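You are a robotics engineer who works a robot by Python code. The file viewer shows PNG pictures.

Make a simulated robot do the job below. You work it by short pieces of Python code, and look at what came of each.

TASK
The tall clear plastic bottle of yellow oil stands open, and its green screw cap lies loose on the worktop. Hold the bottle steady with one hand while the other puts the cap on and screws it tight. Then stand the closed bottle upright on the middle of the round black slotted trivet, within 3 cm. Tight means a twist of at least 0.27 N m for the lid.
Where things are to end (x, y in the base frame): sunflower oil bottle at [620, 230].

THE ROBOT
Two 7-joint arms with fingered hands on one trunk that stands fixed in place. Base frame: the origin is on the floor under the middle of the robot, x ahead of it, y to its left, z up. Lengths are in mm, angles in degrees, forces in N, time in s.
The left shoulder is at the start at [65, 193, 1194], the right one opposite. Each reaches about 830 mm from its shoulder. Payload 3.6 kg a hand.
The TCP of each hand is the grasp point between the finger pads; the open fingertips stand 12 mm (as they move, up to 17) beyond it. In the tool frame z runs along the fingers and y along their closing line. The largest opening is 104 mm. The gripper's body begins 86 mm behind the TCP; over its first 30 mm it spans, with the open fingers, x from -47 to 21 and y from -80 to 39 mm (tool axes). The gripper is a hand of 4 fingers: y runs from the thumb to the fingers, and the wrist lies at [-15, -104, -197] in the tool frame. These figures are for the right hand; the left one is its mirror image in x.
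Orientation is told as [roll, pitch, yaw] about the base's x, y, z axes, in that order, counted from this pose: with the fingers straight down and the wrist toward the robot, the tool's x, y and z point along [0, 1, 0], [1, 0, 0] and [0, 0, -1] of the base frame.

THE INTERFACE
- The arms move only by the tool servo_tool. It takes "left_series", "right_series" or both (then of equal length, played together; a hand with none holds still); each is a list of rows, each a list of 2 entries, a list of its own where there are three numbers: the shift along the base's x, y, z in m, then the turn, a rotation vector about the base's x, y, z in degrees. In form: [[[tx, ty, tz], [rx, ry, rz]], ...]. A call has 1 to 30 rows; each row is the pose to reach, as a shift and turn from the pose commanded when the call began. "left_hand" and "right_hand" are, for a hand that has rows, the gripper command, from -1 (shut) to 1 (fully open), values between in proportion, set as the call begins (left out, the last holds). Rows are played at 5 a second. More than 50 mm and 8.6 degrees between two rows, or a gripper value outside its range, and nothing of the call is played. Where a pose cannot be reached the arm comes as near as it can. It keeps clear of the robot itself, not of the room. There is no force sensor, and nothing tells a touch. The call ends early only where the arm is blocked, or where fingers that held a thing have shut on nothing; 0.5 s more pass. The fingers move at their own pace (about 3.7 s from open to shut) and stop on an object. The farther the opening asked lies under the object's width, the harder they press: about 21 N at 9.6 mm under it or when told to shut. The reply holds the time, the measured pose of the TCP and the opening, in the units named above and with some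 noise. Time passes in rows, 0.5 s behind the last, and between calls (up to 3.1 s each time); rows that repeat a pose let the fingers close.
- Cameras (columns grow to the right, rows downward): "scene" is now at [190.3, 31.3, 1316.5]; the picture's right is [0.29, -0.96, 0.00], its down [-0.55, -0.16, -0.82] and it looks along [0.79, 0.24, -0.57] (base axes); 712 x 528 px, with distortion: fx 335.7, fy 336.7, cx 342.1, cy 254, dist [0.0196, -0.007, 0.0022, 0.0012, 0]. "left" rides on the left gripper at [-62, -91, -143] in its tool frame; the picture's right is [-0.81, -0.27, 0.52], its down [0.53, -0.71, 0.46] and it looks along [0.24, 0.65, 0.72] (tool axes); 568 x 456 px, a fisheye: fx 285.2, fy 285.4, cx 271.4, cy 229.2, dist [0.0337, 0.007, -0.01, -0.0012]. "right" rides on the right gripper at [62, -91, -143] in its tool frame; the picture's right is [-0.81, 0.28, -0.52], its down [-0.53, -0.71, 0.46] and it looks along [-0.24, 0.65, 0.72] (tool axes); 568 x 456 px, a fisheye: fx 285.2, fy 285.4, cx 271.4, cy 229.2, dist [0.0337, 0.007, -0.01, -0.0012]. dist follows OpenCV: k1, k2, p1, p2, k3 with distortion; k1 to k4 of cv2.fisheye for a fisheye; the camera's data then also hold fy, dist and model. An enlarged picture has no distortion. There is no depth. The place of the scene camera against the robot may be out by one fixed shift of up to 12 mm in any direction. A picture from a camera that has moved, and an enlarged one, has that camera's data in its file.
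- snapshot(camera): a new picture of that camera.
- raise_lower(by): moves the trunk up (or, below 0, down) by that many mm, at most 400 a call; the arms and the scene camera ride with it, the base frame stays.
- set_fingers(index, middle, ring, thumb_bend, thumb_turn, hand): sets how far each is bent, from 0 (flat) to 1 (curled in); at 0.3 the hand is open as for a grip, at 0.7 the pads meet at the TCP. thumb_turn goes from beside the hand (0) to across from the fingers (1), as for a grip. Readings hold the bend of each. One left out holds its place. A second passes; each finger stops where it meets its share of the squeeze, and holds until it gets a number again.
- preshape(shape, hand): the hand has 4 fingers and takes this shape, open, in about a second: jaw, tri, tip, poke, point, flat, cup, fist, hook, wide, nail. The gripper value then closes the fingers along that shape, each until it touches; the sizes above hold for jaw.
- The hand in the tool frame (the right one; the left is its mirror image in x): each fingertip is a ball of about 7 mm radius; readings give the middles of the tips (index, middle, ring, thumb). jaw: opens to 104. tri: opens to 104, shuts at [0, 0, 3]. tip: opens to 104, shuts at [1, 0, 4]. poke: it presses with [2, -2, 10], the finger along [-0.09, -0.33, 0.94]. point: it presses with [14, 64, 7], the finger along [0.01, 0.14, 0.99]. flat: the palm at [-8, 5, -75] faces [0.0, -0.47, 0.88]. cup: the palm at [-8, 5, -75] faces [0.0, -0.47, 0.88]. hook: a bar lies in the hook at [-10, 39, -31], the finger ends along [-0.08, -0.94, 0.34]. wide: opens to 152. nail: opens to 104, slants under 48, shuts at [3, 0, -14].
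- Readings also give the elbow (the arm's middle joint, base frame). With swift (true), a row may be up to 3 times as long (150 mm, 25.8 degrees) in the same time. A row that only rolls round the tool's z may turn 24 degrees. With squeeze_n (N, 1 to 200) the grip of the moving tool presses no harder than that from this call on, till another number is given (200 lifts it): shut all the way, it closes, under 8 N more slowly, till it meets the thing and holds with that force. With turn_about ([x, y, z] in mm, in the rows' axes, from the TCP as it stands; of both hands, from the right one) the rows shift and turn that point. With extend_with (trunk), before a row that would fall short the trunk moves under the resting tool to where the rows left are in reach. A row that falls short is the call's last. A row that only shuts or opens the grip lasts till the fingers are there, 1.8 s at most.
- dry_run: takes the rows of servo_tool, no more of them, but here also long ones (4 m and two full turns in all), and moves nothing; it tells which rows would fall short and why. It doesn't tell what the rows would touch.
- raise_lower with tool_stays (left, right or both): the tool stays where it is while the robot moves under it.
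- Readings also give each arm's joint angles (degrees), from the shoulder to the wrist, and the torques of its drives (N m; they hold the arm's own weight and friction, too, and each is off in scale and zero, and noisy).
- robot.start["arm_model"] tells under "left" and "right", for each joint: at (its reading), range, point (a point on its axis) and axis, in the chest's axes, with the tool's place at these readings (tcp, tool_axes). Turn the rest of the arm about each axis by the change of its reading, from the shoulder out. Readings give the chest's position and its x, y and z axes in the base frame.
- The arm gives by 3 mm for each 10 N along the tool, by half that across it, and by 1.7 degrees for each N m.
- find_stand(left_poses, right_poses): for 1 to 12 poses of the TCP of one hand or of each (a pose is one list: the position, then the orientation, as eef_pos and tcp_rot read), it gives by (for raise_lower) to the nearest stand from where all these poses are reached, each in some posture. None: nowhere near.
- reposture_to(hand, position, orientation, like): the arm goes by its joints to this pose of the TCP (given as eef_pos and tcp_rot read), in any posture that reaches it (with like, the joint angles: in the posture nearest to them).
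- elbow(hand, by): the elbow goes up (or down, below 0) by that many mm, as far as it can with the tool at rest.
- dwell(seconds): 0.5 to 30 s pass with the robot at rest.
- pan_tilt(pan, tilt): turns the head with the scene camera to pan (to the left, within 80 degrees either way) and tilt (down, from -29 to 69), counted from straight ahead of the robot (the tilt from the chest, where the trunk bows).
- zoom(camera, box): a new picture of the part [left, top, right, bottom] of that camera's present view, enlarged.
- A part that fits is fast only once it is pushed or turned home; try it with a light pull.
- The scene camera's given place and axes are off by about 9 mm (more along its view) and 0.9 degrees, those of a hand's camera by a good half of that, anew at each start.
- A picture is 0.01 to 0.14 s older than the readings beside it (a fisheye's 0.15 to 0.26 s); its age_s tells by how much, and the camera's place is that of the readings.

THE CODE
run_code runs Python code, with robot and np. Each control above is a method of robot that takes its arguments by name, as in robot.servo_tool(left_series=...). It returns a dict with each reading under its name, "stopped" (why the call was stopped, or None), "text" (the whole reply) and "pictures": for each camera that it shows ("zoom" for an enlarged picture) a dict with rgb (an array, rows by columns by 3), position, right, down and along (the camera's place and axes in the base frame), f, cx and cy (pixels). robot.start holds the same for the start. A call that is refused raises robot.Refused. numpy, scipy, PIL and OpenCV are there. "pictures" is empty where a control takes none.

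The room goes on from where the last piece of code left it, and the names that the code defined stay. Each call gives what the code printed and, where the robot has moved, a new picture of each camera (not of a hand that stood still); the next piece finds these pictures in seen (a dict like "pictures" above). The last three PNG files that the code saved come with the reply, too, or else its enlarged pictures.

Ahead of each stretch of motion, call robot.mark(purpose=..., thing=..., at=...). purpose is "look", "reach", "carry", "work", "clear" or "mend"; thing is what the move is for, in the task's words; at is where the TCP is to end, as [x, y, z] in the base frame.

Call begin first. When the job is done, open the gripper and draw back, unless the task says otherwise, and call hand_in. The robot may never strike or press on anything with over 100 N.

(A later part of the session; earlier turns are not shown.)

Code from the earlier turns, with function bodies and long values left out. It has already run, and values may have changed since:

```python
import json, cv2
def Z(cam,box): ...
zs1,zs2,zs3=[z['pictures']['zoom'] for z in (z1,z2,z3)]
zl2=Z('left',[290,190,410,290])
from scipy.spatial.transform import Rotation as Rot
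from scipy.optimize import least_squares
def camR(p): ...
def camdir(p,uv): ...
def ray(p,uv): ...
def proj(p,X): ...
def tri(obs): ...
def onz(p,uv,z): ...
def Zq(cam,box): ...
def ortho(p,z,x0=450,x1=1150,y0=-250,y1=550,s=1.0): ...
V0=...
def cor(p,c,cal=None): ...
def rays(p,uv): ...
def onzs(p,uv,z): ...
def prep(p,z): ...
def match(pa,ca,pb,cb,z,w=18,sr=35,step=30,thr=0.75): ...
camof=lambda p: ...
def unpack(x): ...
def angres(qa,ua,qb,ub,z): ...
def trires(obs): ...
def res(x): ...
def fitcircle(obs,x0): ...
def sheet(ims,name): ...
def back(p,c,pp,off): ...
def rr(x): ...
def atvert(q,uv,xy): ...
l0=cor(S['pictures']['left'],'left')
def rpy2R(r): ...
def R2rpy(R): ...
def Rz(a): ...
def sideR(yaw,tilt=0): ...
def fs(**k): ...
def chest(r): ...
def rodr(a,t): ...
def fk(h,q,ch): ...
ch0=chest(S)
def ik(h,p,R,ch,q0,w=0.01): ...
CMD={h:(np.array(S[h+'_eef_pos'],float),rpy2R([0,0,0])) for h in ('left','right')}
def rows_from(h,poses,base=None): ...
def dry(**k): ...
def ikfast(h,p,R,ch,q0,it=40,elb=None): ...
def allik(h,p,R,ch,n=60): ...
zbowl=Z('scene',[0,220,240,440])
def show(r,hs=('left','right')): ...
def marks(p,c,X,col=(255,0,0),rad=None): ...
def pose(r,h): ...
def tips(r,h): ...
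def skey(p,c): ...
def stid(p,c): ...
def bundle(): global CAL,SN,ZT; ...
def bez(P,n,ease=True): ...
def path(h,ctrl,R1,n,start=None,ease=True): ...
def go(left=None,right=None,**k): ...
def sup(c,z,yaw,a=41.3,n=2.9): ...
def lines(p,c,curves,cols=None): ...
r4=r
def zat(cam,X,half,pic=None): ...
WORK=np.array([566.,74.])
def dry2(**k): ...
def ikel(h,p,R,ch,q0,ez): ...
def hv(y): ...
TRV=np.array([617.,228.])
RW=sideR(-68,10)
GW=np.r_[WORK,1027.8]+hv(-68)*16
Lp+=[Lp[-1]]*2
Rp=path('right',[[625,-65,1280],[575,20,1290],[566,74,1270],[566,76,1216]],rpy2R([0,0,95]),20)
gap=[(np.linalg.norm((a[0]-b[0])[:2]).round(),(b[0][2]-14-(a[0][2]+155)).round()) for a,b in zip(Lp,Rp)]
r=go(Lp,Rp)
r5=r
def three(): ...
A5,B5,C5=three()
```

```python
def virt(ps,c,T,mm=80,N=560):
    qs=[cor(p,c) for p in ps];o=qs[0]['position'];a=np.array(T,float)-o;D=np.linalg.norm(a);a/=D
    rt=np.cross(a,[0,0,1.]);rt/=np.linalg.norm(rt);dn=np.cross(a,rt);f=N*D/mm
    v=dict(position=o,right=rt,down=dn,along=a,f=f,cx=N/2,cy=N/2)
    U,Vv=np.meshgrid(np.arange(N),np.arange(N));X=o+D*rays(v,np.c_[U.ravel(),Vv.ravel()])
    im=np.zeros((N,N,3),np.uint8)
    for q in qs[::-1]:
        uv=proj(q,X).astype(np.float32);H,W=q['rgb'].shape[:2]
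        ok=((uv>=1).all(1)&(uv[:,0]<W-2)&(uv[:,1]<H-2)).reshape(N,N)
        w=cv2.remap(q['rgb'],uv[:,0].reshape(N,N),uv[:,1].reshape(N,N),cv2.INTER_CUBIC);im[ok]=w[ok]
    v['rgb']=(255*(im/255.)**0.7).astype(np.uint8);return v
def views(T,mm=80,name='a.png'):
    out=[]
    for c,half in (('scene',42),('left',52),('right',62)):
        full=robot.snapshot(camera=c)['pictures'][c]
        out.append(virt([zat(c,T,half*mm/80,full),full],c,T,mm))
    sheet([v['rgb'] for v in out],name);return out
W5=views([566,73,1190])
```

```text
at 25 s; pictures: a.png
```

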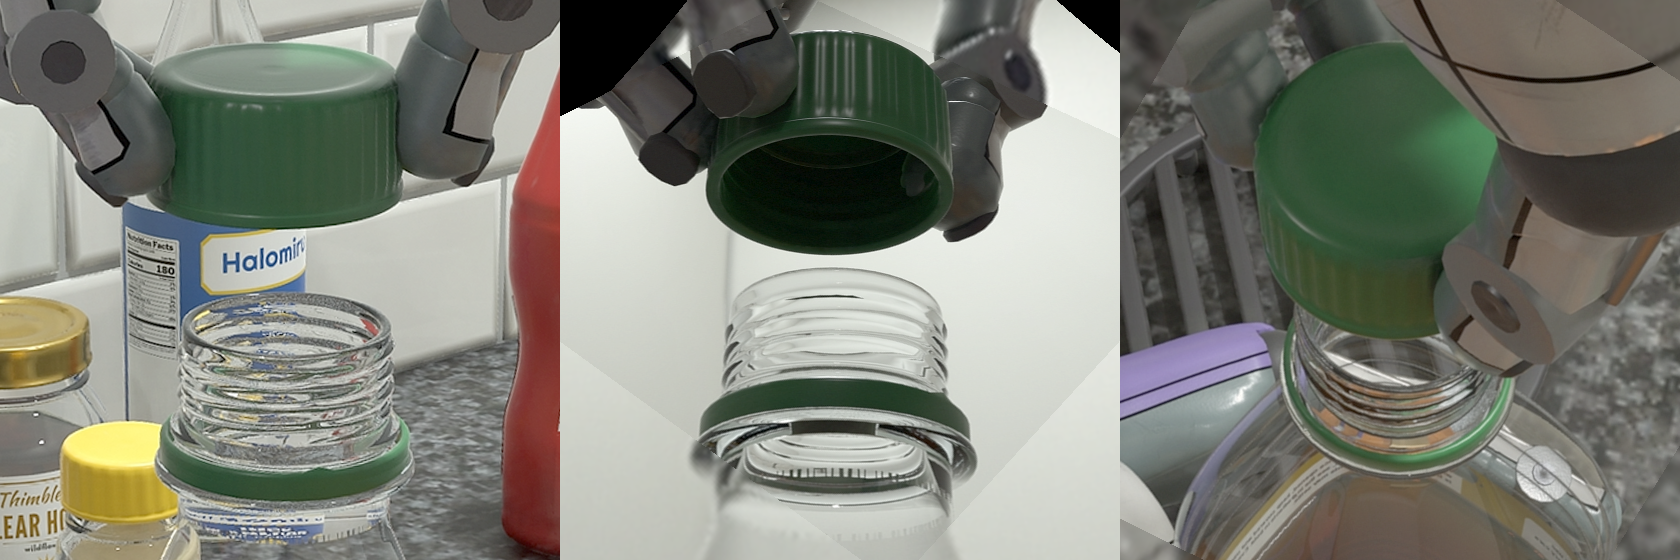

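```python
def circ(c,r,n=721):
    t=np.linspace(0,2*np.pi,n);return np.c_[c[0]+r*np.cos(t),c[1]+r*np.sin(t),np.full(n,c[2])]
def fitc(Ws,ptsl,x0):
    def f(x):
        o=[]
        for i,(v,pp) in enumerate(zip(Ws,ptsl)):
            if not pp: continue
            cn=proj(v,circ(x,x[3])).astype(np.float32)
            o+= [cv2.pointPolygonTest(cn,(float(a-560*i),float(b)),True) for a,b in pp]
        return np.array(o)
    s=least_squares(f,x0,diff_step=None,jac=lambda x:np.array([(f(x+e*.05)-f(x-e*.05))/.1 for e in np.eye(4)]).T);return s.x,abs(s.fun).max()
cb=fitc(W5,[[(151,198),(200,221),(276,228),(350,221),(402,197)],[(706,190),(740,236),(830,254),(915,236),(953,188),(915,139),(830,119)],[(1275,280),(1310,318),(1370,337),(1420,336)]],np.array([566,74,1203,17.7]));print('cap bottom',cb)
mo=fitc(W5,[[(183,327),(220,301),(287,293),(355,302),(391,327),(350,354),(287,361),(220,353)],[(730,312),(765,282),(837,268),(910,283),(945,315)],[]],np.array([566,73,1182,15]));print('mouth',mo)
rg=fitc(W5,[[(161,442),(200,470),(286,482),(370,470),(411,440)],[(703,420),(750,390),(836,378),(920,391),(968,422)],[(1283,368),(1320,440),(1395,464),(1465,438),(1506,380)]],np.array([566,73,1165,18]));print('ring top',rg)
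p,R=pose(r5,'right');print('cap in tool',R.T@(cb[0][:3]-p))
sheet([marks(C5,'scene',tips(r5,'right'),rad=7)],'b.png')
```

```text
cap bottom (array([ 565.91,   74.36, 1203.68,   18.55]), np.float64(5.597235967850492))
mouth (array([ 565.95,   72.76, 1183.39,   15.19]), np.float64(6.924498992772523))
ring top (array([ 565.4 ,   73.27, 1166.94,   18.05]), np.float64(9.552357063780487))
cap in tool [ 0.36 -0.51 12.72]
at 25 s; pictures: b.png
```

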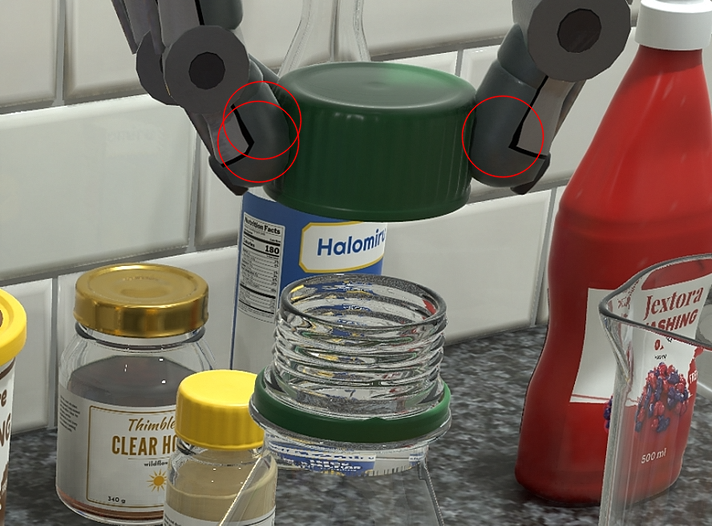

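```python
p0,Ra=CMD['right']
tgt=p0+[0.1,-1.7,-32.5]
robot.mark(purpose='carry',thing='green screw cap',at=tgt.tolist())
Rp=[(p0+d,Ra) for d in ([0.1,-1.2,-4],[.1,-1.7,-10],[.1,-1.7,-15],[.1,-1.7,-19],[.1,-1.7,-23],[.1,-1.7,-26.5],[.1,-1.7,-29],[.1,-1.7,-31],[.1,-1.7,-32.5])]
r=go(None,Rp);show(r);r6=r;print(tgt)
W6=views([566,73,1175],mm=70)
```

```text
t 26.7 stopped None chest [46.6, 0.2, 1202.4]
left [571.0, 59.5, 1028.1] [-79.8, 0.0, 21.8] w 87.0 bend [0.35, 0.43, 0.41, 0.35, 0.99] elbow [268.9, 427.9, 1169.0]
   q [112.6, 54.2, -114.4, 116.3, 146.6, 36.6, 22.4] tau [13.2, -0.43, 11.4, 1.35, -0.64, 0.79, -0.04]
   tips [[-5.3, 51.7, 4.4], [11.4, 42.1, 5.4], [27.3, 44.7, -0.3], [0.6, -48.8, 4.1]]
right [566.8, 75.0, 1185.1] [0.0, -0.1, 95.0] w 23.5 bend [0.61, 0.61, 1.0, 0.57, 1.0] elbow [366.3, -176.3, 1274.0]
   q [129.6, 2.2, -72.0, 40.8, 114.7, -89.2, -49.5] tau [24.55, 0.71, 2.27, 0.1, 0.56, 0.31, 0.03]
   tips [[8.6, 18.0, 3.8], [-7.8, 18.3, 4.1], [-25.0, -6.0, -65.9], [1.9, -24.3, 3.1]]
[ 566.1   74.3 1183.5]
at 27 s; pictures: scene, right, a.png
```

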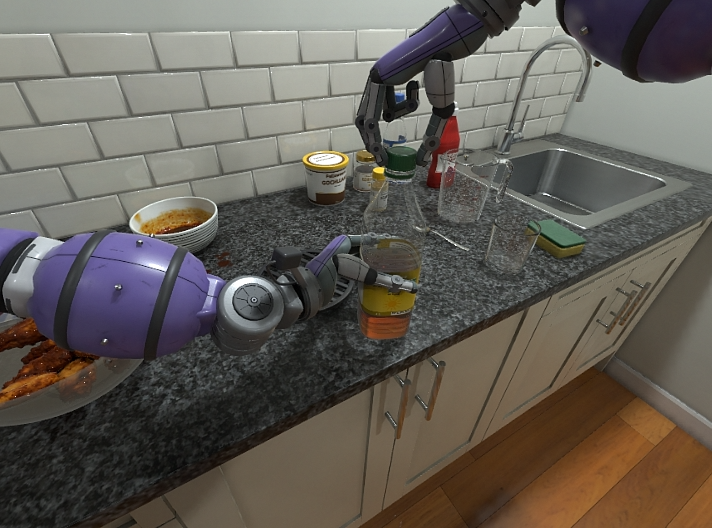

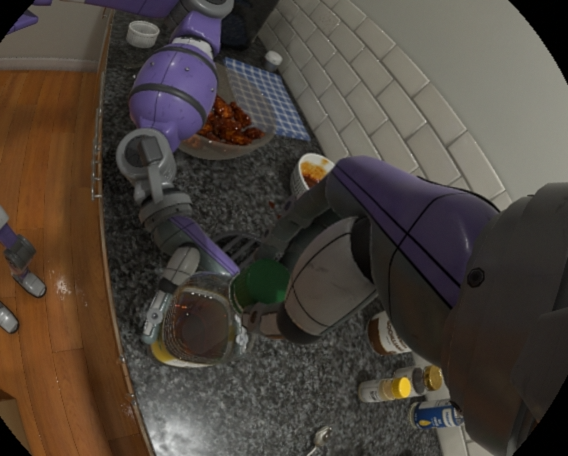

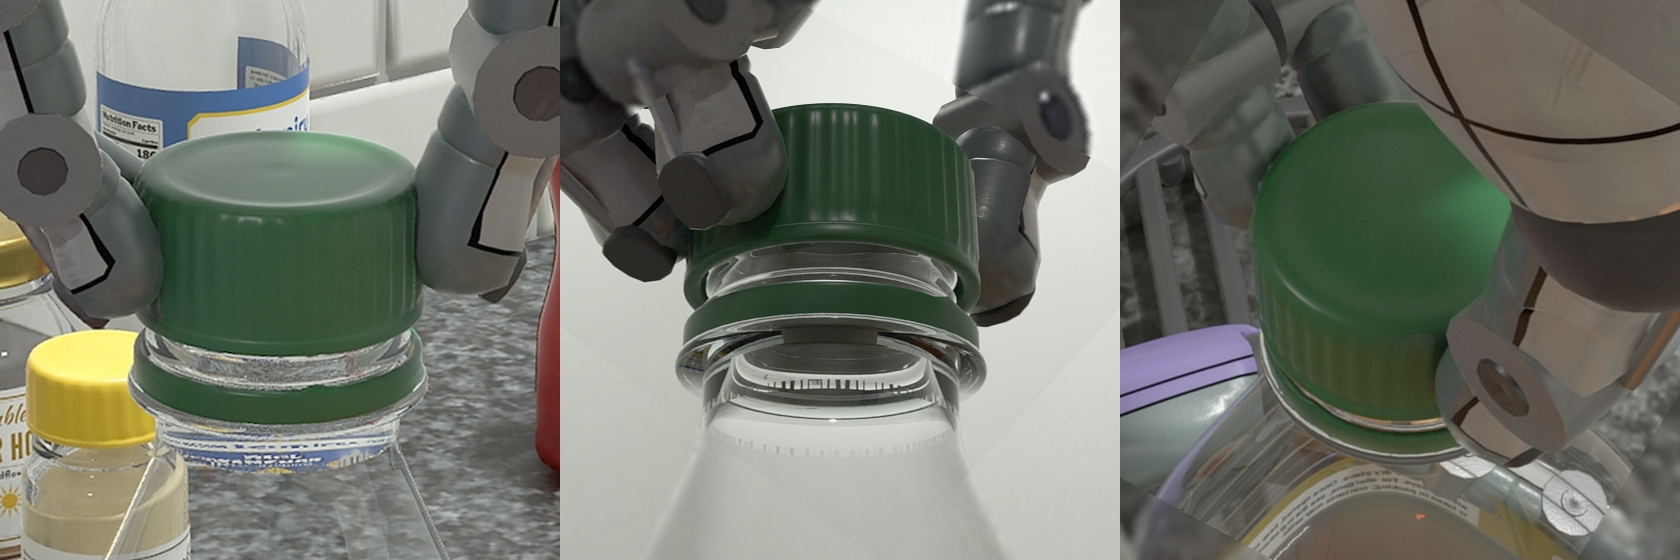

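```python
AX=np.array([566.0,72.4]);CT=np.array([0.3,-1.5,0])
def cappose(yaw,z):
    R=rpy2R([0,0,yaw]);return np.r_[AX,z]-R@CT,R
def prof(total,step):
    n=int(np.ceil(abs(total)/step+1.0));w=np.ones(n);w[0]=w[-1]=.5;return np.cumsum(w)/w.sum()
def stroke(y0,y1,z0,z1,step=8.3): return [cappose(y0+(y1-y0)*f,z0+(z1-z0)*f) for f in prof(y1-y0,step)]
Rp=stroke(95,-50,1182.8,1181.5);print(dry2(right=Rp))
robot.mark(purpose='work',thing='green screw cap',at=Rp[-1][0].tolist())
r=go(None,Rp);show(r);r7=r;print(Rp[-1][0])
W7=views([566,73,1175],mm=70)
```

```text
every row is in reach
t 31.0 stopped None chest [46.2, 0.1, 1203.2]
left [572.2, 59.3, 1028.5] [-79.7, 0.0, 21.8] w 86.7 bend [0.35, 0.43, 0.42, 0.35, 0.99] elbow [264.8, 426.5, 1170.0]
   q [112.3, 54.0, -114.4, 116.0, 146.3, 36.6, 22.5] tau [12.66, 1.1, 10.7, 0.42, -0.52, 1.1, 0.0]
   tips [[-5.3, 51.7, 4.4], [11.4, 42.1, 5.4], [26.7, 43.7, 0.4], [0.6, -48.8, 4.1]]
right [567.2, 70.7, 1182.9] [0.5, -0.3, -50.0] w 23.3 bend [0.61, 0.61, 1.0, 0.57, 1.0] elbow [328.1, -98.0, 1332.6]
   q [144.4, -12.5, -99.6, 49.6, 84.9, -107.7, 103.6] tau [19.57, 3.63, 1.47, -3.46, -0.17, -0.43, -0.02]
   tips [[10.2, 17.3, 4.0], [-7.8, 18.3, 4.1], [-25.0, -6.0, -65.9], [1.6, -24.3, 2.5]]
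[ 566.73   71.06 1181.5 ]
at 31 s; pictures: scene, right, a.png
```

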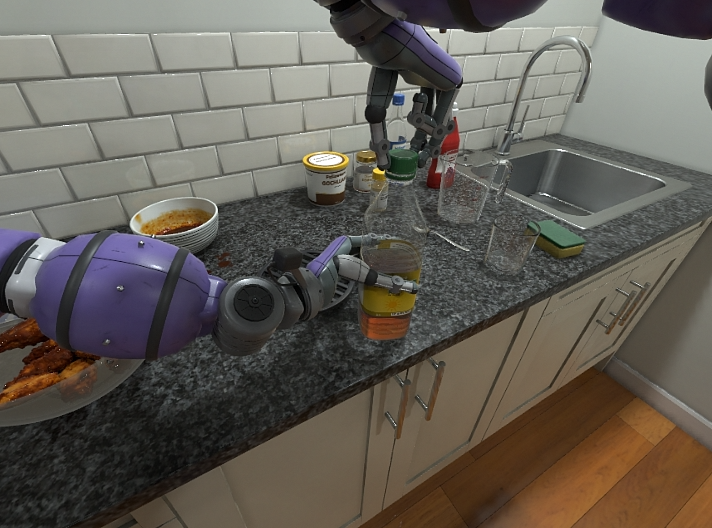

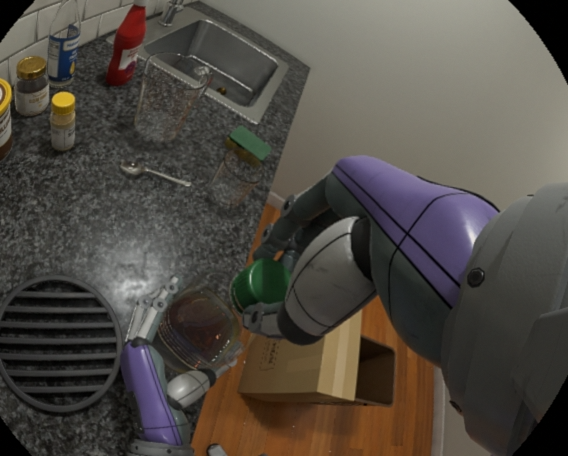

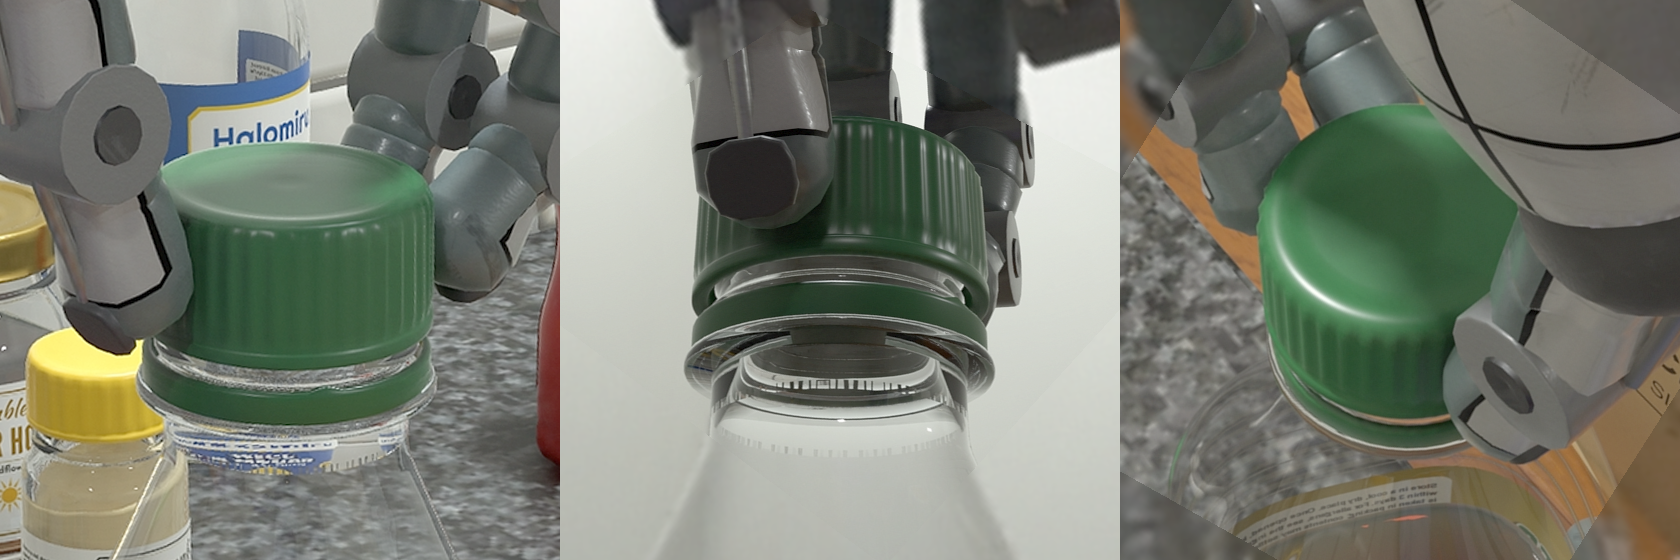

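```python
def regrip(y0,y1,z):
    p0,_=CMD['right']
    Rp=[CMD['right']]+[(p0,rpy2R([0,0,y0+(y1-6-y0)*f])) for f in prof(y1-6-y0,17)]+[cappose(y1,z)]
    print(dry2(right=Rp))
    r=go(None,Rp,right_hand=-0.08);show(r,['right'])
    r=go(None,[CMD['right']],right_hand=-1);show(r,['right']);return r
robot.mark(purpose='work',thing='green screw cap',at=cappose(-50,1180.3)[0].tolist())
r8a=regrip(-50,95,1182.0)
r=go(None,stroke(95,-50,1181.8,1180.3));show(r);r8=r
W8=views([566,73,1175],mm=70)
```

```text
every row is in reach
t 35.0 stopped None chest [45.8, 0.2, 1203.5]
right [565.8, 74.1, 1180.9] [0.2, 0.0, 95.1] w 47.5 bend [0.52, 0.52, 0.95, 0.52, 1.0] elbow [369.8, -178.4, 1268.5]
   q [127.5, 2.6, -68.9, 42.7, 111.3, -89.6, -48.3] tau [26.77, 1.29, 2.56, 1.08, 0.74, 0.69, 0.08]
   tips [[7.5, 30.7, 4.4], [-9.2, 30.7, 4.0], [-24.5, -8.1, -55.7], [-0.1, -31.5, 4.0]]
t 36.7 stopped None chest [45.9, 0.4, 1203.5]
right [565.9, 74.1, 1180.8] [0.1, 0.1, 95.0] w 28.1 bend [0.6, 0.6, 0.98, 0.58, 1.0] elbow [369.8, -178.4, 1268.5]
   q [127.5, 2.7, -69.0, 42.8, 111.2, -89.5, -48.3] tau [26.0, 1.44, 2.61, 0.98, 0.83, 0.62, 0.06]
   tips [[9.2, 18.9, 4.1], [-9.2, 19.5, 2.9], [-25.4, -6.8, -60.4], [-0.5, -23.7, 3.2]]
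t 41.0 stopped None chest [46.2, -0.2, 1203.7]
left [573.4, 60.3, 1028.9] [-79.8, -0.2, 21.3] w 83.8 bend [0.38, 0.44, 0.43, 0.36, 0.99] elbow [264.3, 431.6, 1169.9]
   q [112.2, 54.3, -114.2, 115.8, 145.5, 35.7, 22.9] tau [12.13, -0.22, 10.42, 0.79, -0.38, 0.71, 0.08]
   tips [[-4.4, 47.3, 6.9], [11.1, 39.5, 5.9], [26.7, 42.8, -0.3], [1.2, -46.1, 3.3]]
right [566.8, 71.4, 1181.4] [0.2, 0.0, -49.3] w 25.3 bend [0.62, 0.59, 1.0, 0.58, 1.0] elbow [334.2, -97.4, 1323.2]
   q [142.6, -12.0, -96.3, 50.1, 81.3, -109.1, 103.1] tau [21.58, 4.33, 1.95, -3.03, -0.13, -0.38, 0.23]
   tips [[7.7, 18.4, 4.0], [-7.0, 20.7, 4.4], [-24.4, -4.4, -66.1], [-5.1, -24.0, 2.3]]
at 41 s; pictures: scene, left, a.png
```

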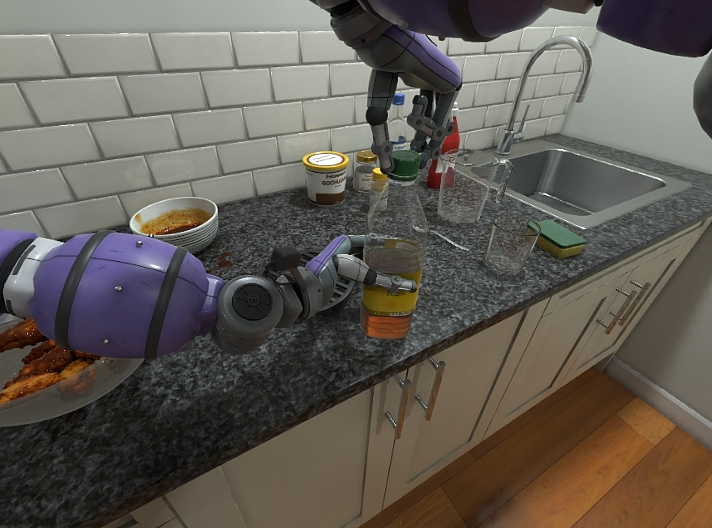

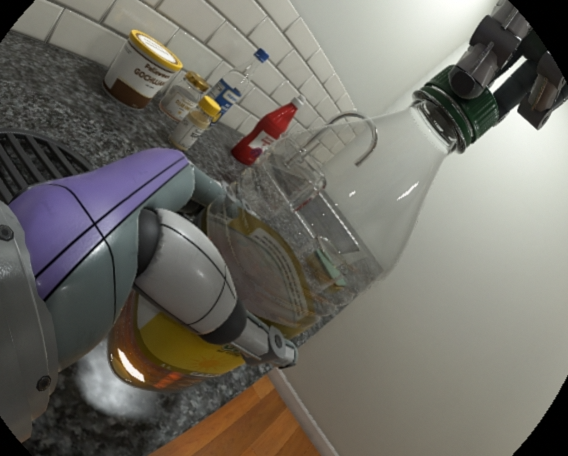

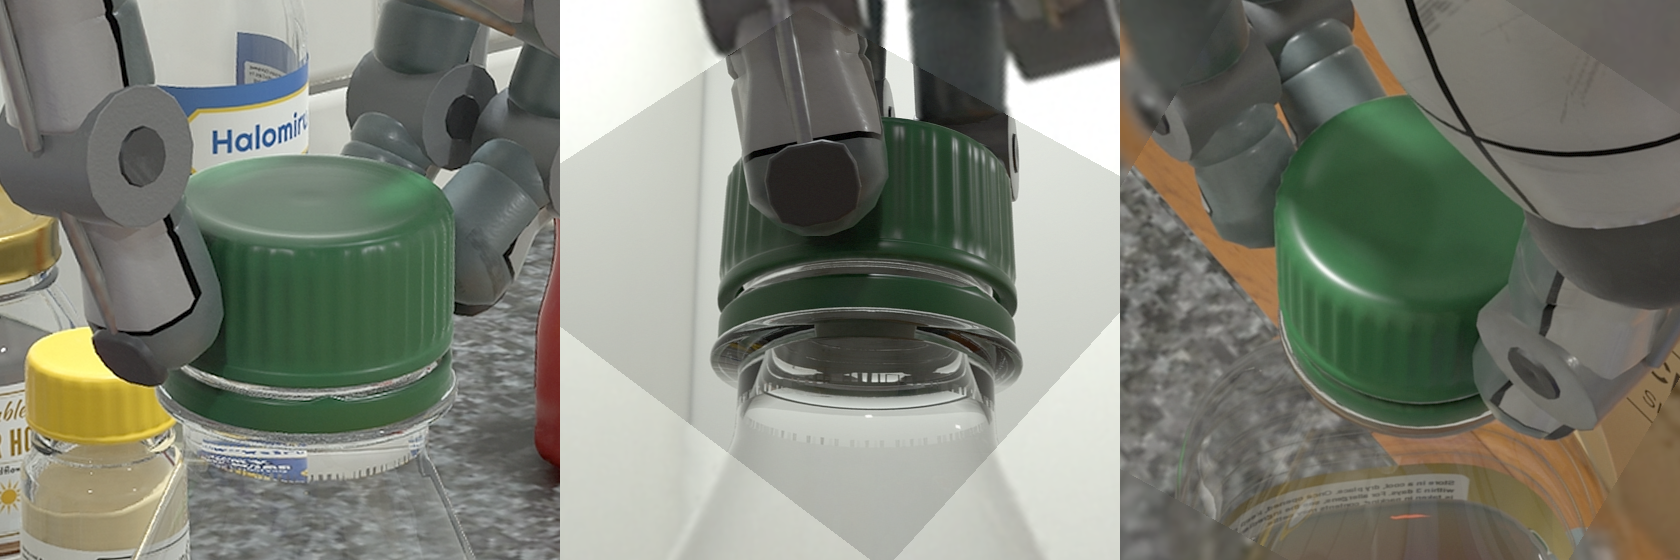

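```python
for h in ('right','left'):
    p,R,P,A=fk(h,r8[h+'_joint angles'],chest(r8));c=np.r_[AX,1178]
    J=np.c_[np.cross(A,c-P)/1000,A];print(h);print(np.c_[J,np.array(r8[h+'_joint torques'])-r7[h+'_joint torques']])
for y in (-60,-65,-70,-75): print(y,dry2(right=stroke(-50,y,1180.3,1180.2,5)))
zb8=Zq('scene',[340,225,445,345]);zr8=Zq('right',[110,260,270,420]);zl8=Zq('left',[120,100,420,400])
cs=[sup([567,71],z,22) for z in (1043,966,916)]
sheet([lines(zb8,'scene',cs)],'b.png');sheet([lines(zr8,'right',cs),lines(zl8,'left',cs)],'a.png')
```

```text
right
[[ 0.02  0.    0.5   0.   -1.    0.    2.01]
 [ 0.24 -0.44  0.12  0.45 -0.   -0.89  0.7 ]
 [-0.12  0.24  0.13  0.87  0.21  0.44  0.48]
 [-0.17  0.14 -0.11 -0.47  0.11  0.88  0.43]
 [-0.17  0.1  -0.1   0.46  0.88  0.14  0.04]
 [ 0.13  0.18 -0.01  0.68 -0.44  0.59  0.05]
 [ 0.04  0.02  0.01  0.39 -0.45 -0.8   0.25]]
left
[[ 0.02  0.    0.5   0.   -1.    0.   -0.53]
 [ 0.12  0.5  -0.01  0.06  0.    1.   -1.32]
 [ 0.02  0.01  0.48 -0.58 -0.81  0.04 -0.28]
 [-0.32 -0.26  0.07 -0.39  0.24 -0.89  0.37]
 [ 0.16  0.11 -0.08 -0.39  0.83  0.4   0.14]
 [ 0.05  0.16  0.1  -0.15 -0.48  0.86 -0.39]
 [ 0.08  0.13  0.03 -0.85  0.52  0.14  0.08]]
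-60 every row is in reach
-65 every row is in reach
-70 right hand would fall short: row 4, 5 (row 4: the arm would meet the robot's body; short by 0.0 mm and 4.0 degrees; no clear posture reaches the last pose from here; it d
-75 right hand would fall short: row 4, 5, 6 (row 4: the arm would meet the robot's body; short by 0.0 mm and 4.0 degrees; no clear posture reaches the last pose from here; i
at 41 s; pictures: scene, b.png, a.png
```

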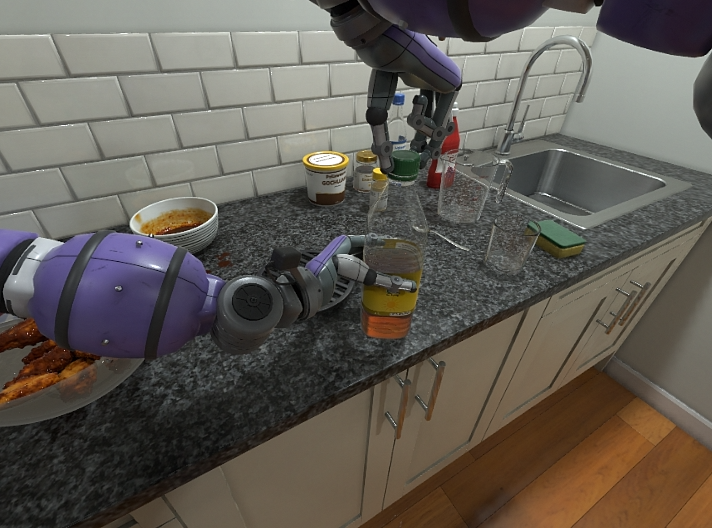

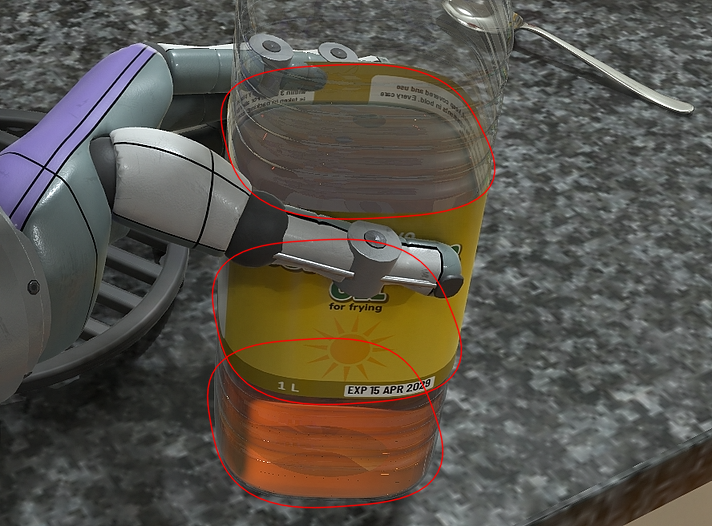

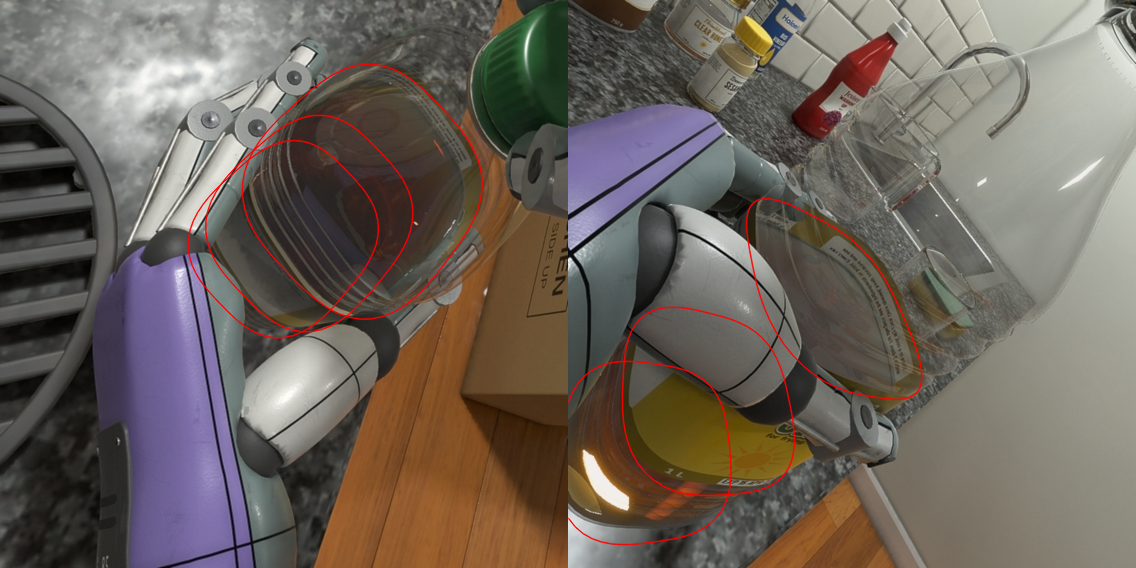

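```python
zc8=Zq('right',[205,230,315,340])
robot.mark(purpose='work',thing='green screw cap',at=cappose(-64,1180.2)[0].tolist())
r=go(None,stroke(-50,-64,1180.3,1180.2,3.5));show(r);r9=r
W9=views([566,73,1175],mm=70)
zb9=Zq('scene',[340,225,445,345]);zc9=Zq('right',[205,230,315,340])
sheet([zb8['rgb'],zb9['rgb']],'b.png');sheet([(255*(z['rgb']/255)**.6).astype(np.uint8) for z in (zc8,zc9)],'c.png')
```

```text
t 42.2 stopped None chest [46.3, -0.2, 1203.6]
left [572.9, 60.0, 1028.9] [-79.8, -0.1, 20.9] w 83.0 bend [0.39, 0.44, 0.43, 0.36, 0.99] elbow [265.5, 430.0, 1168.1]
   q [112.1, 54.4, -114.1, 115.7, 145.1, 35.2, 23.2] tau [12.43, 0.4, 10.93, 1.02, -0.38, 0.9, 0.1]
   tips [[-6.2, 44.9, 5.1], [11.1, 39.5, 5.9], [28.7, 41.3, -0.4], [1.2, -46.1, 3.3]]
right [567.0, 71.2, 1181.5] [-0.1, 0.0, -62.1] w 25.2 bend [0.63, 0.6, 1.0, 0.58, 1.0] elbow [324.6, -57.9, 1309.3]
   q [141.2, -20.2, -97.7, 33.6, 80.7, -114.6, 105.5] tau [21.99, 3.8, 1.22, -3.39, -0.37, -0.55, 0.42]
   tips [[7.3, 16.8, 4.0], [-6.2, 21.4, 2.8], [-24.4, -4.4, -66.1], [-0.2, -23.6, 3.0]]
at 42 s; pictures: scene, right, a.png, b.png, c.png
```

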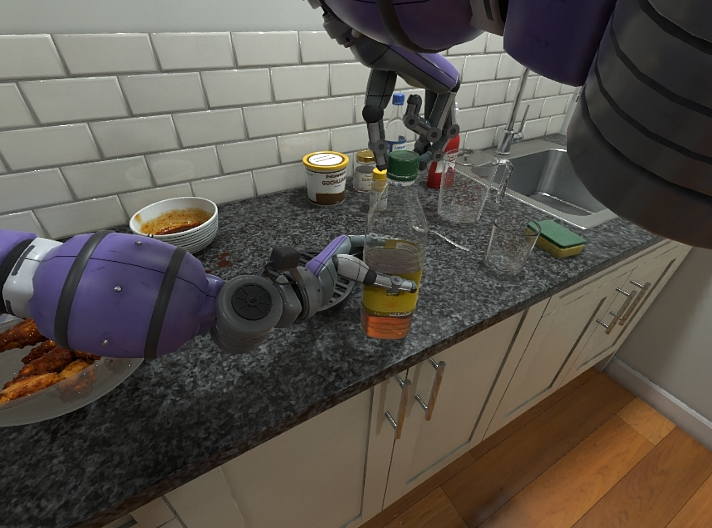

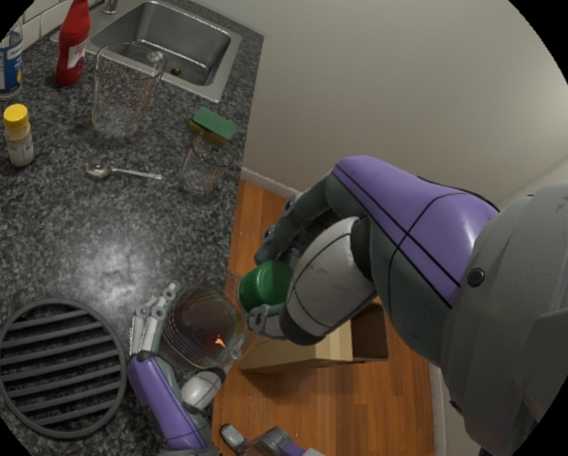

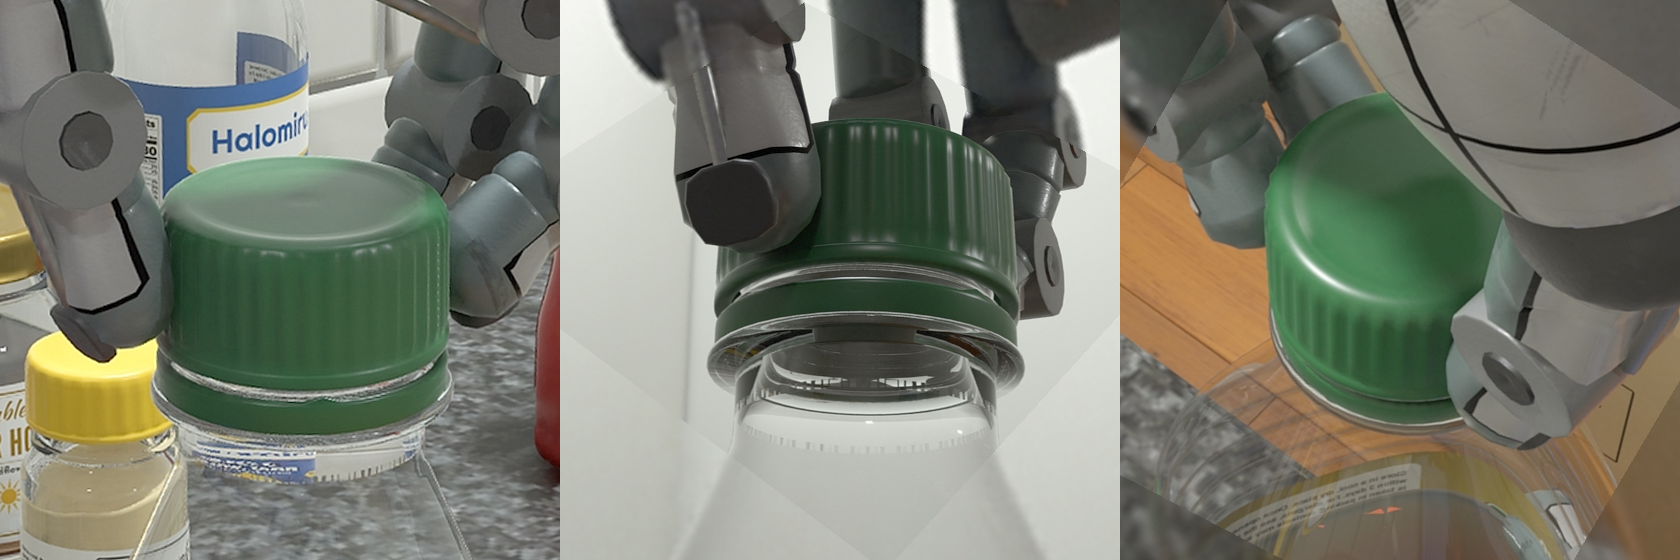

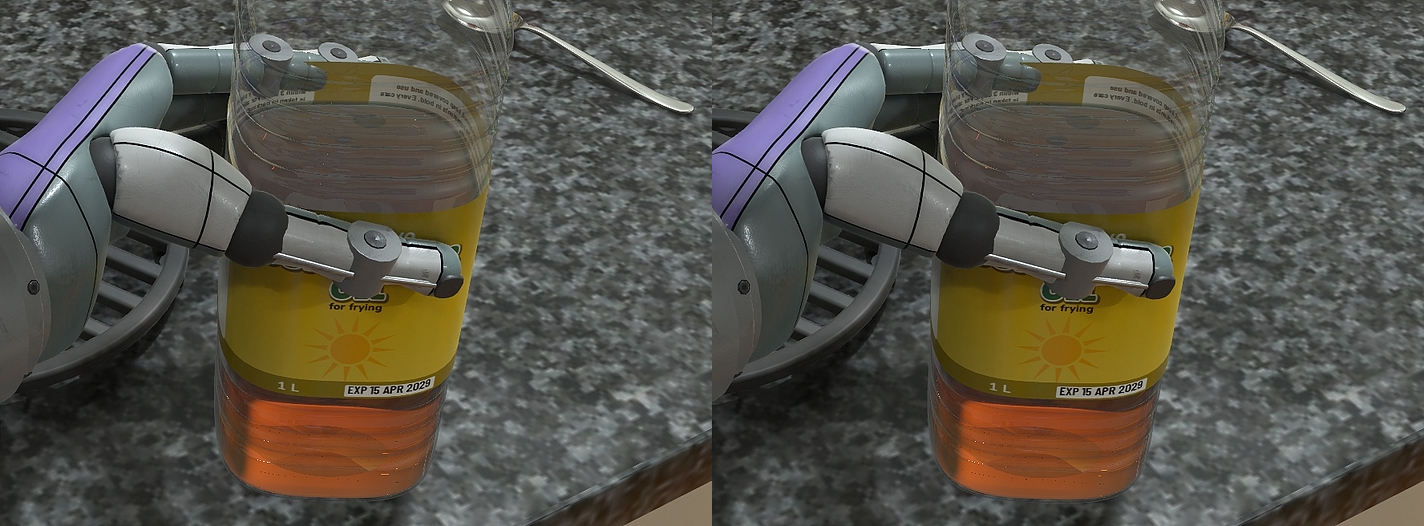

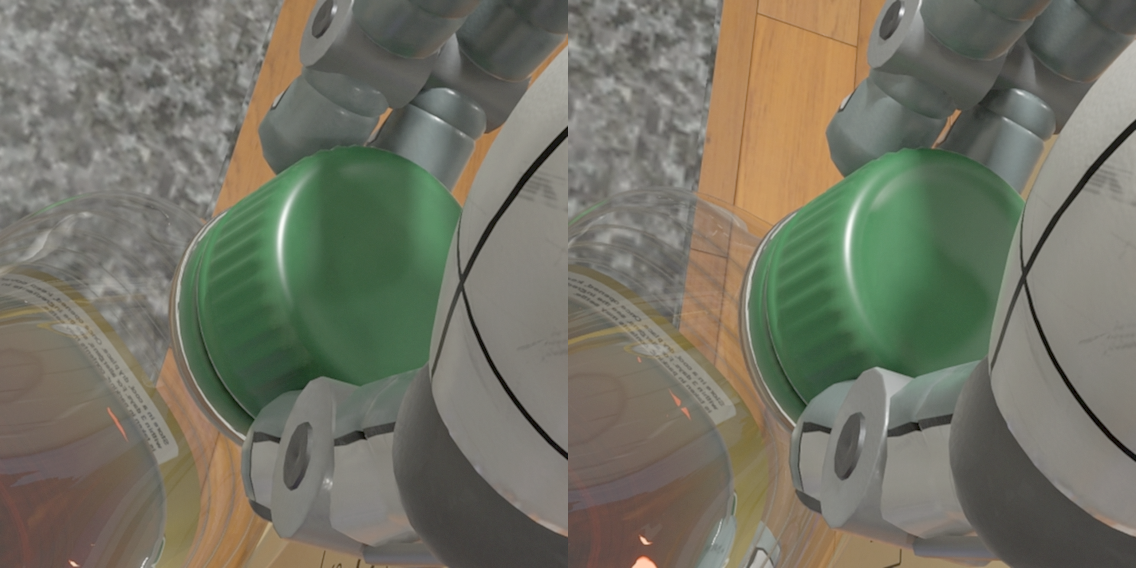

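```python
p0,Ra=CMD['right'];END_R=np.array([490,-190,1270.])
Rp=[CMD['right']]+path('right',[p0+[0,0,70],p0+[-15,-15,100],END_R],rpy2R([0,0,-5]),14)
t=dry2(right=Rp);print(t);assert 'every row' in t
robot.mark(purpose='clear',thing='green screw cap',at=END_R.tolist())
r=go(None,Rp,right_hand=0.15);show(r);r10=r
W10=views([566,73,1175],mm=70)
zb10=Zq('scene',[340,225,445,345]);zl10=Zq('left',[120,100,420,400]);zr10=zat('right',[566,73,1040],110)
sheet([zb10['rgb']],'b.png');sheet([zl10['rgb'],zr10['rgb']],'c.png')
```

```text
every row is in reach
t 46.7 stopped None chest [46.4, -0.3, 1203.5]
left [572.1, 59.7, 1027.4] [-79.8, 0.2, 21.7] w 83.1 bend [0.38, 0.45, 0.43, 0.36, 0.99] elbow [266.5, 426.9, 1168.3]
   q [112.4, 54.1, -114.4, 116.1, 146.5, 36.5, 22.4] tau [14.05, -0.23, 11.61, 1.4, -0.68, 0.87, -0.02]
   tips [[-4.8, 45.8, 5.8], [10.3, 38.6, 6.0], [27.1, 42.3, 1.3], [0.1, -45.5, 4.0]]
right [490.6, -191.4, 1270.6] [0.1, 0.1, -3.9] w 59.7 bend [0.47, 0.47, 0.95, 0.47, 1.0] elbow [251.5, -407.8, 1325.6]
   q [150.0, 49.2, -81.4, 102.5, 88.3, -98.6, 56.1] tau [16.71, -4.35, 3.56, -2.97, -0.66, 0.71, 0.09]
   tips [[9.2, 37.9, 3.2], [-8.0, 36.7, 3.6], [-25.3, -6.9, -54.8], [0.4, -37.4, 3.5]]
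at 47 s; pictures: scene, right, a.png, b.png, c.png
```

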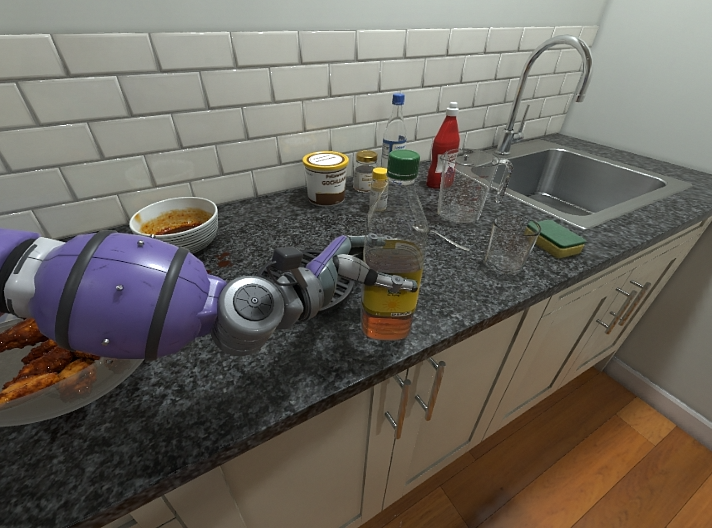

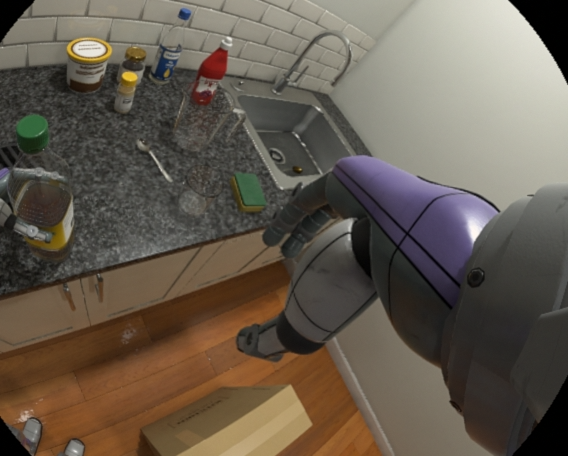

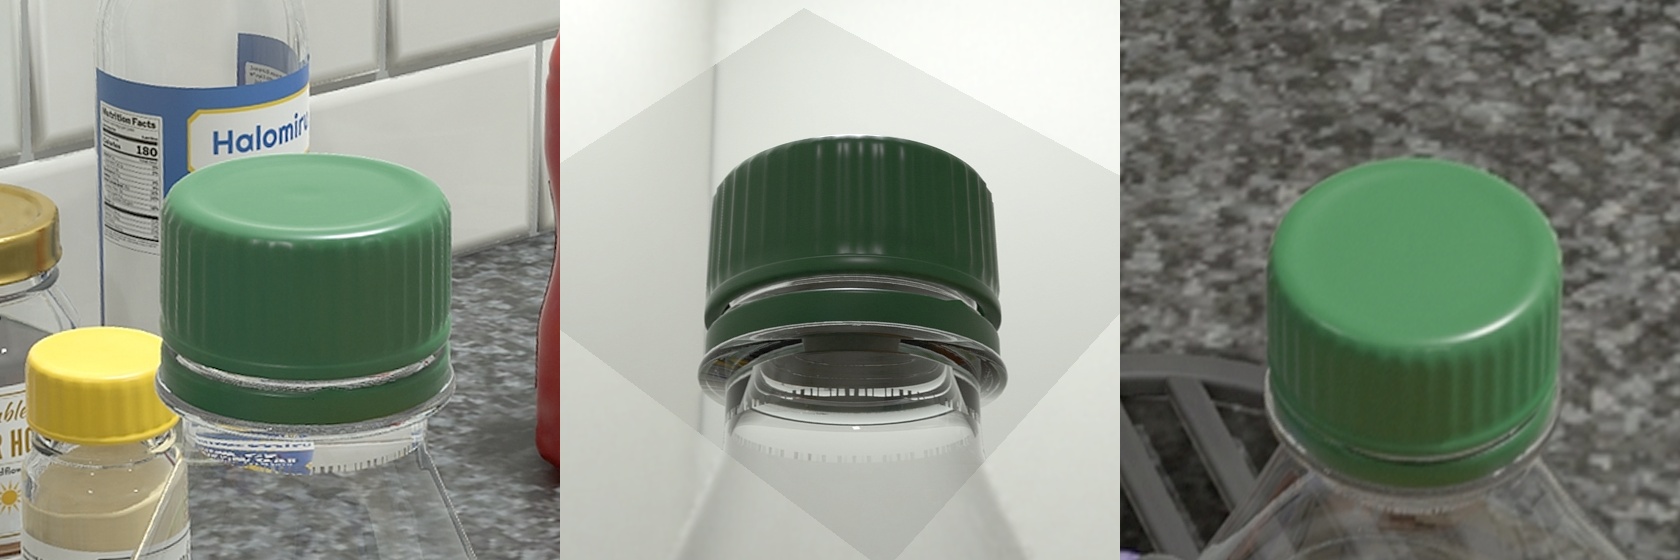

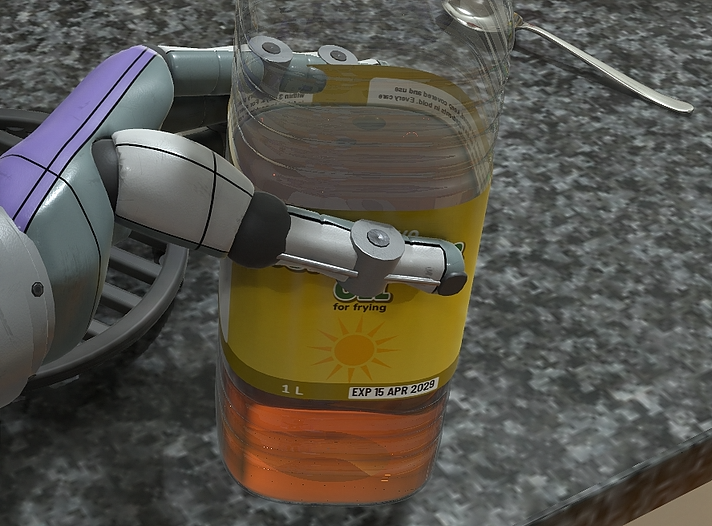

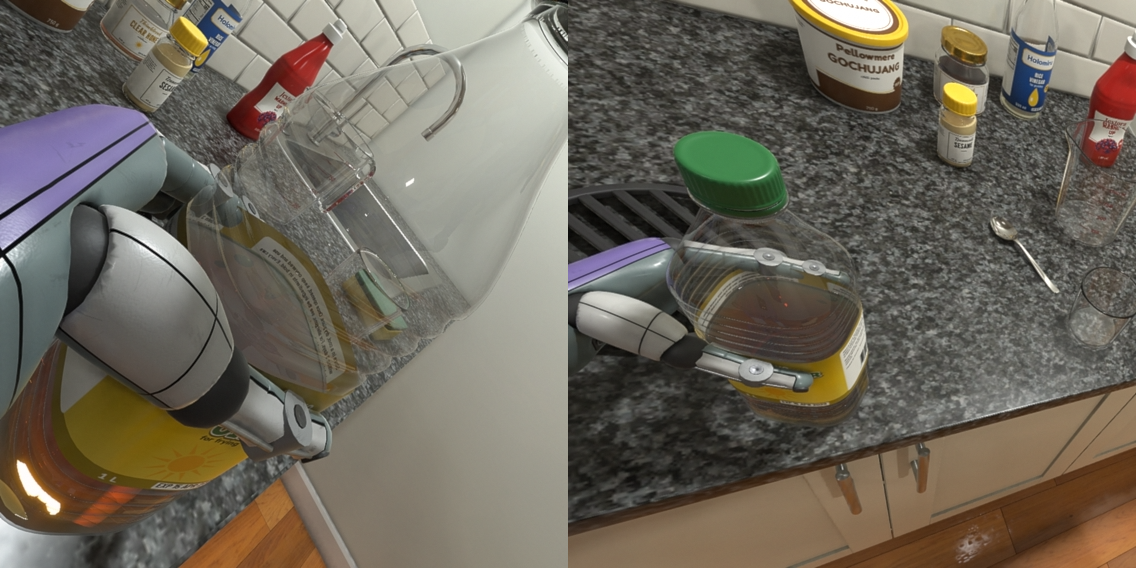

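```python
vs=[cor(zs3,'scene'),cor(zl2,'left'),cor(V0['right'][0],'right')]
for z in range(922,936,2):
    O=[cv2.cvtColor(ortho(q,z,527,707,138,318,0.5),cv2.COLOR_RGB2GRAY).astype(np.float32) for q in vs]
    O=[cv2.GaussianBlur(o,(0,0),1.5)-cv2.GaussianBlur(o,(0,0),14) for o in O]
    yy,xx=np.mgrid[:360,:360];m=np.hypot(yy-180,xx-180)<165
    print(z,np.corrcoef([o[m] for o in O])[[0,0,1],[1,2,2]])
sheet([ortho(q,928,517,717,128,328,0.4) for q in vs],'a.png')
print('bowl',fitcircle([(cor(zbowl,'scene'),[(476,140),(440,85),(330,58),(420,250),(300,335),(130,420)]),(l0,[(348,400),(275,318),(320,337),(340,445)])],[400,500,1000,150]))
TRV=np.array([618.5,229.]);y2=-46
GT=np.r_[TRV,1046]+hv(y2)*11.5;RT=sideR(y2,10)
Lt=path('left',[GW+[0,0,55],GW+[5,20,45],GT+[-5,-20,20],GT+[0,0,30],GT],RT,18)
print(dry2(left=Lt));q=np.array(r10['left_joint angles'])
for p,R in Lt:
    q,_=ikfast('left',p,R,ch0,q);P=fk('left',q,ch0)[2];print(p.round(),q.round(),P[3].round(),P[5].round())
```

```text
922 [0.34 0.5  0.76]
924 [0.55 0.67 0.72]
926 [0.7  0.73 0.67]
928 [0.75 0.65 0.6 ]
930 [0.7  0.52 0.54]
932 [0.56 0.39 0.48]
934 [0.38 0.28 0.41]
bowl (array([ 368.26,  459.74, 1024.33,  136.14]), np.float64(3.262440412933614))
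every row is in reach
[ 572.   59. 1031.] [ 113.   54. -115.  117.  148.   38.   22.] [ 269.  430. 1170.] [ 400.  201. 1051.]
[ 572.   60. 1037.] [ 114.   54. -115.  118.  149.   39.   21.] [ 269.  430. 1174.] [ 399.  200. 1057.]
[ 572.   61. 1046.] [ 115.   54. -115.  119.  152.   40.   19.] [ 268.  431. 1180.] [ 397.  198. 1065.]
[ 574.   65. 1056.] [ 117.   55. -116.  120.  155.   40.   18.] [ 266.  433. 1186.] [ 396.  199. 1075.]
[ 577.   74. 1063.] [ 119.   56. -116.  120.  156.   41.   17.] [ 262.  437. 1191.] [ 396.  204. 1083.]
[ 581.   87. 1068.] [ 120.   57. -116.  121.  157.   40.   17.] [ 256.  442. 1193.] [ 397.  212. 1087.]
[ 586.  102. 1070.] [ 120.   59. -116.  120.  158.   40.   16.] [ 249.  446. 1195.] [ 398.  222. 1089.]
[ 591.  117. 1070.] [ 120.   60. -116.  120.  158.   40.   16.] [ 243.  451. 1195.] [ 400.  231. 1090.]
[ 597.  133. 1071.] [ 121.   62. -116.  119.  158.   40.   17.] [ 237.  455. 1195.] [ 402.  241. 1090.]
[ 602.  149. 1070.] [ 121.   63. -116.  118.  158.   39.   17.] [ 232.  458. 1195.] [ 404.  251. 1090.]
[ 608.  164. 1070.] [ 121.   64. -117.  117.  158.   39.   17.] [ 227.  461. 1195.] [ 407.  260. 1089.]
[ 613.  179. 1069.] [ 121.   65. -117.  116.  158.   39.   17.] [ 223.  464. 1194.] [ 409.  269. 1088.]
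[ 617.  192. 1067.] [ 121.   65. -117.  115.  158.   39.   18.] [ 219.  466. 1193.] [ 411.  277. 1087.]
[ 621.  204. 1065.] [ 120.   66. -117.  114.  158.   38.   18.] [ 216.  467. 1192.] [ 413.  284. 1085.]
[ 624.  214. 1062.] [ 120.   66. -116.  113.  157.   39.   19.] [ 215.  468. 1191.] [ 415.  290. 1081.]
[ 626.  219. 1055.] [ 119.   66. -116.  112.  156.   39.   20.] [ 215.  468. 1188.] [ 415.  292. 1075.]
[ 626.  221. 1050.] [ 118.   66. -116.  112.  155.   40.   20.] [ 217.  467. 1186.] [ 415.  291. 1069.]
[ 626.  221. 1046.] [ 117.   66. -116.  112.  155.   41.   21.] [ 218.  466. 1184.] [ 415.  290. 1066.]
at 47 s; pictures: scene, a.png
```

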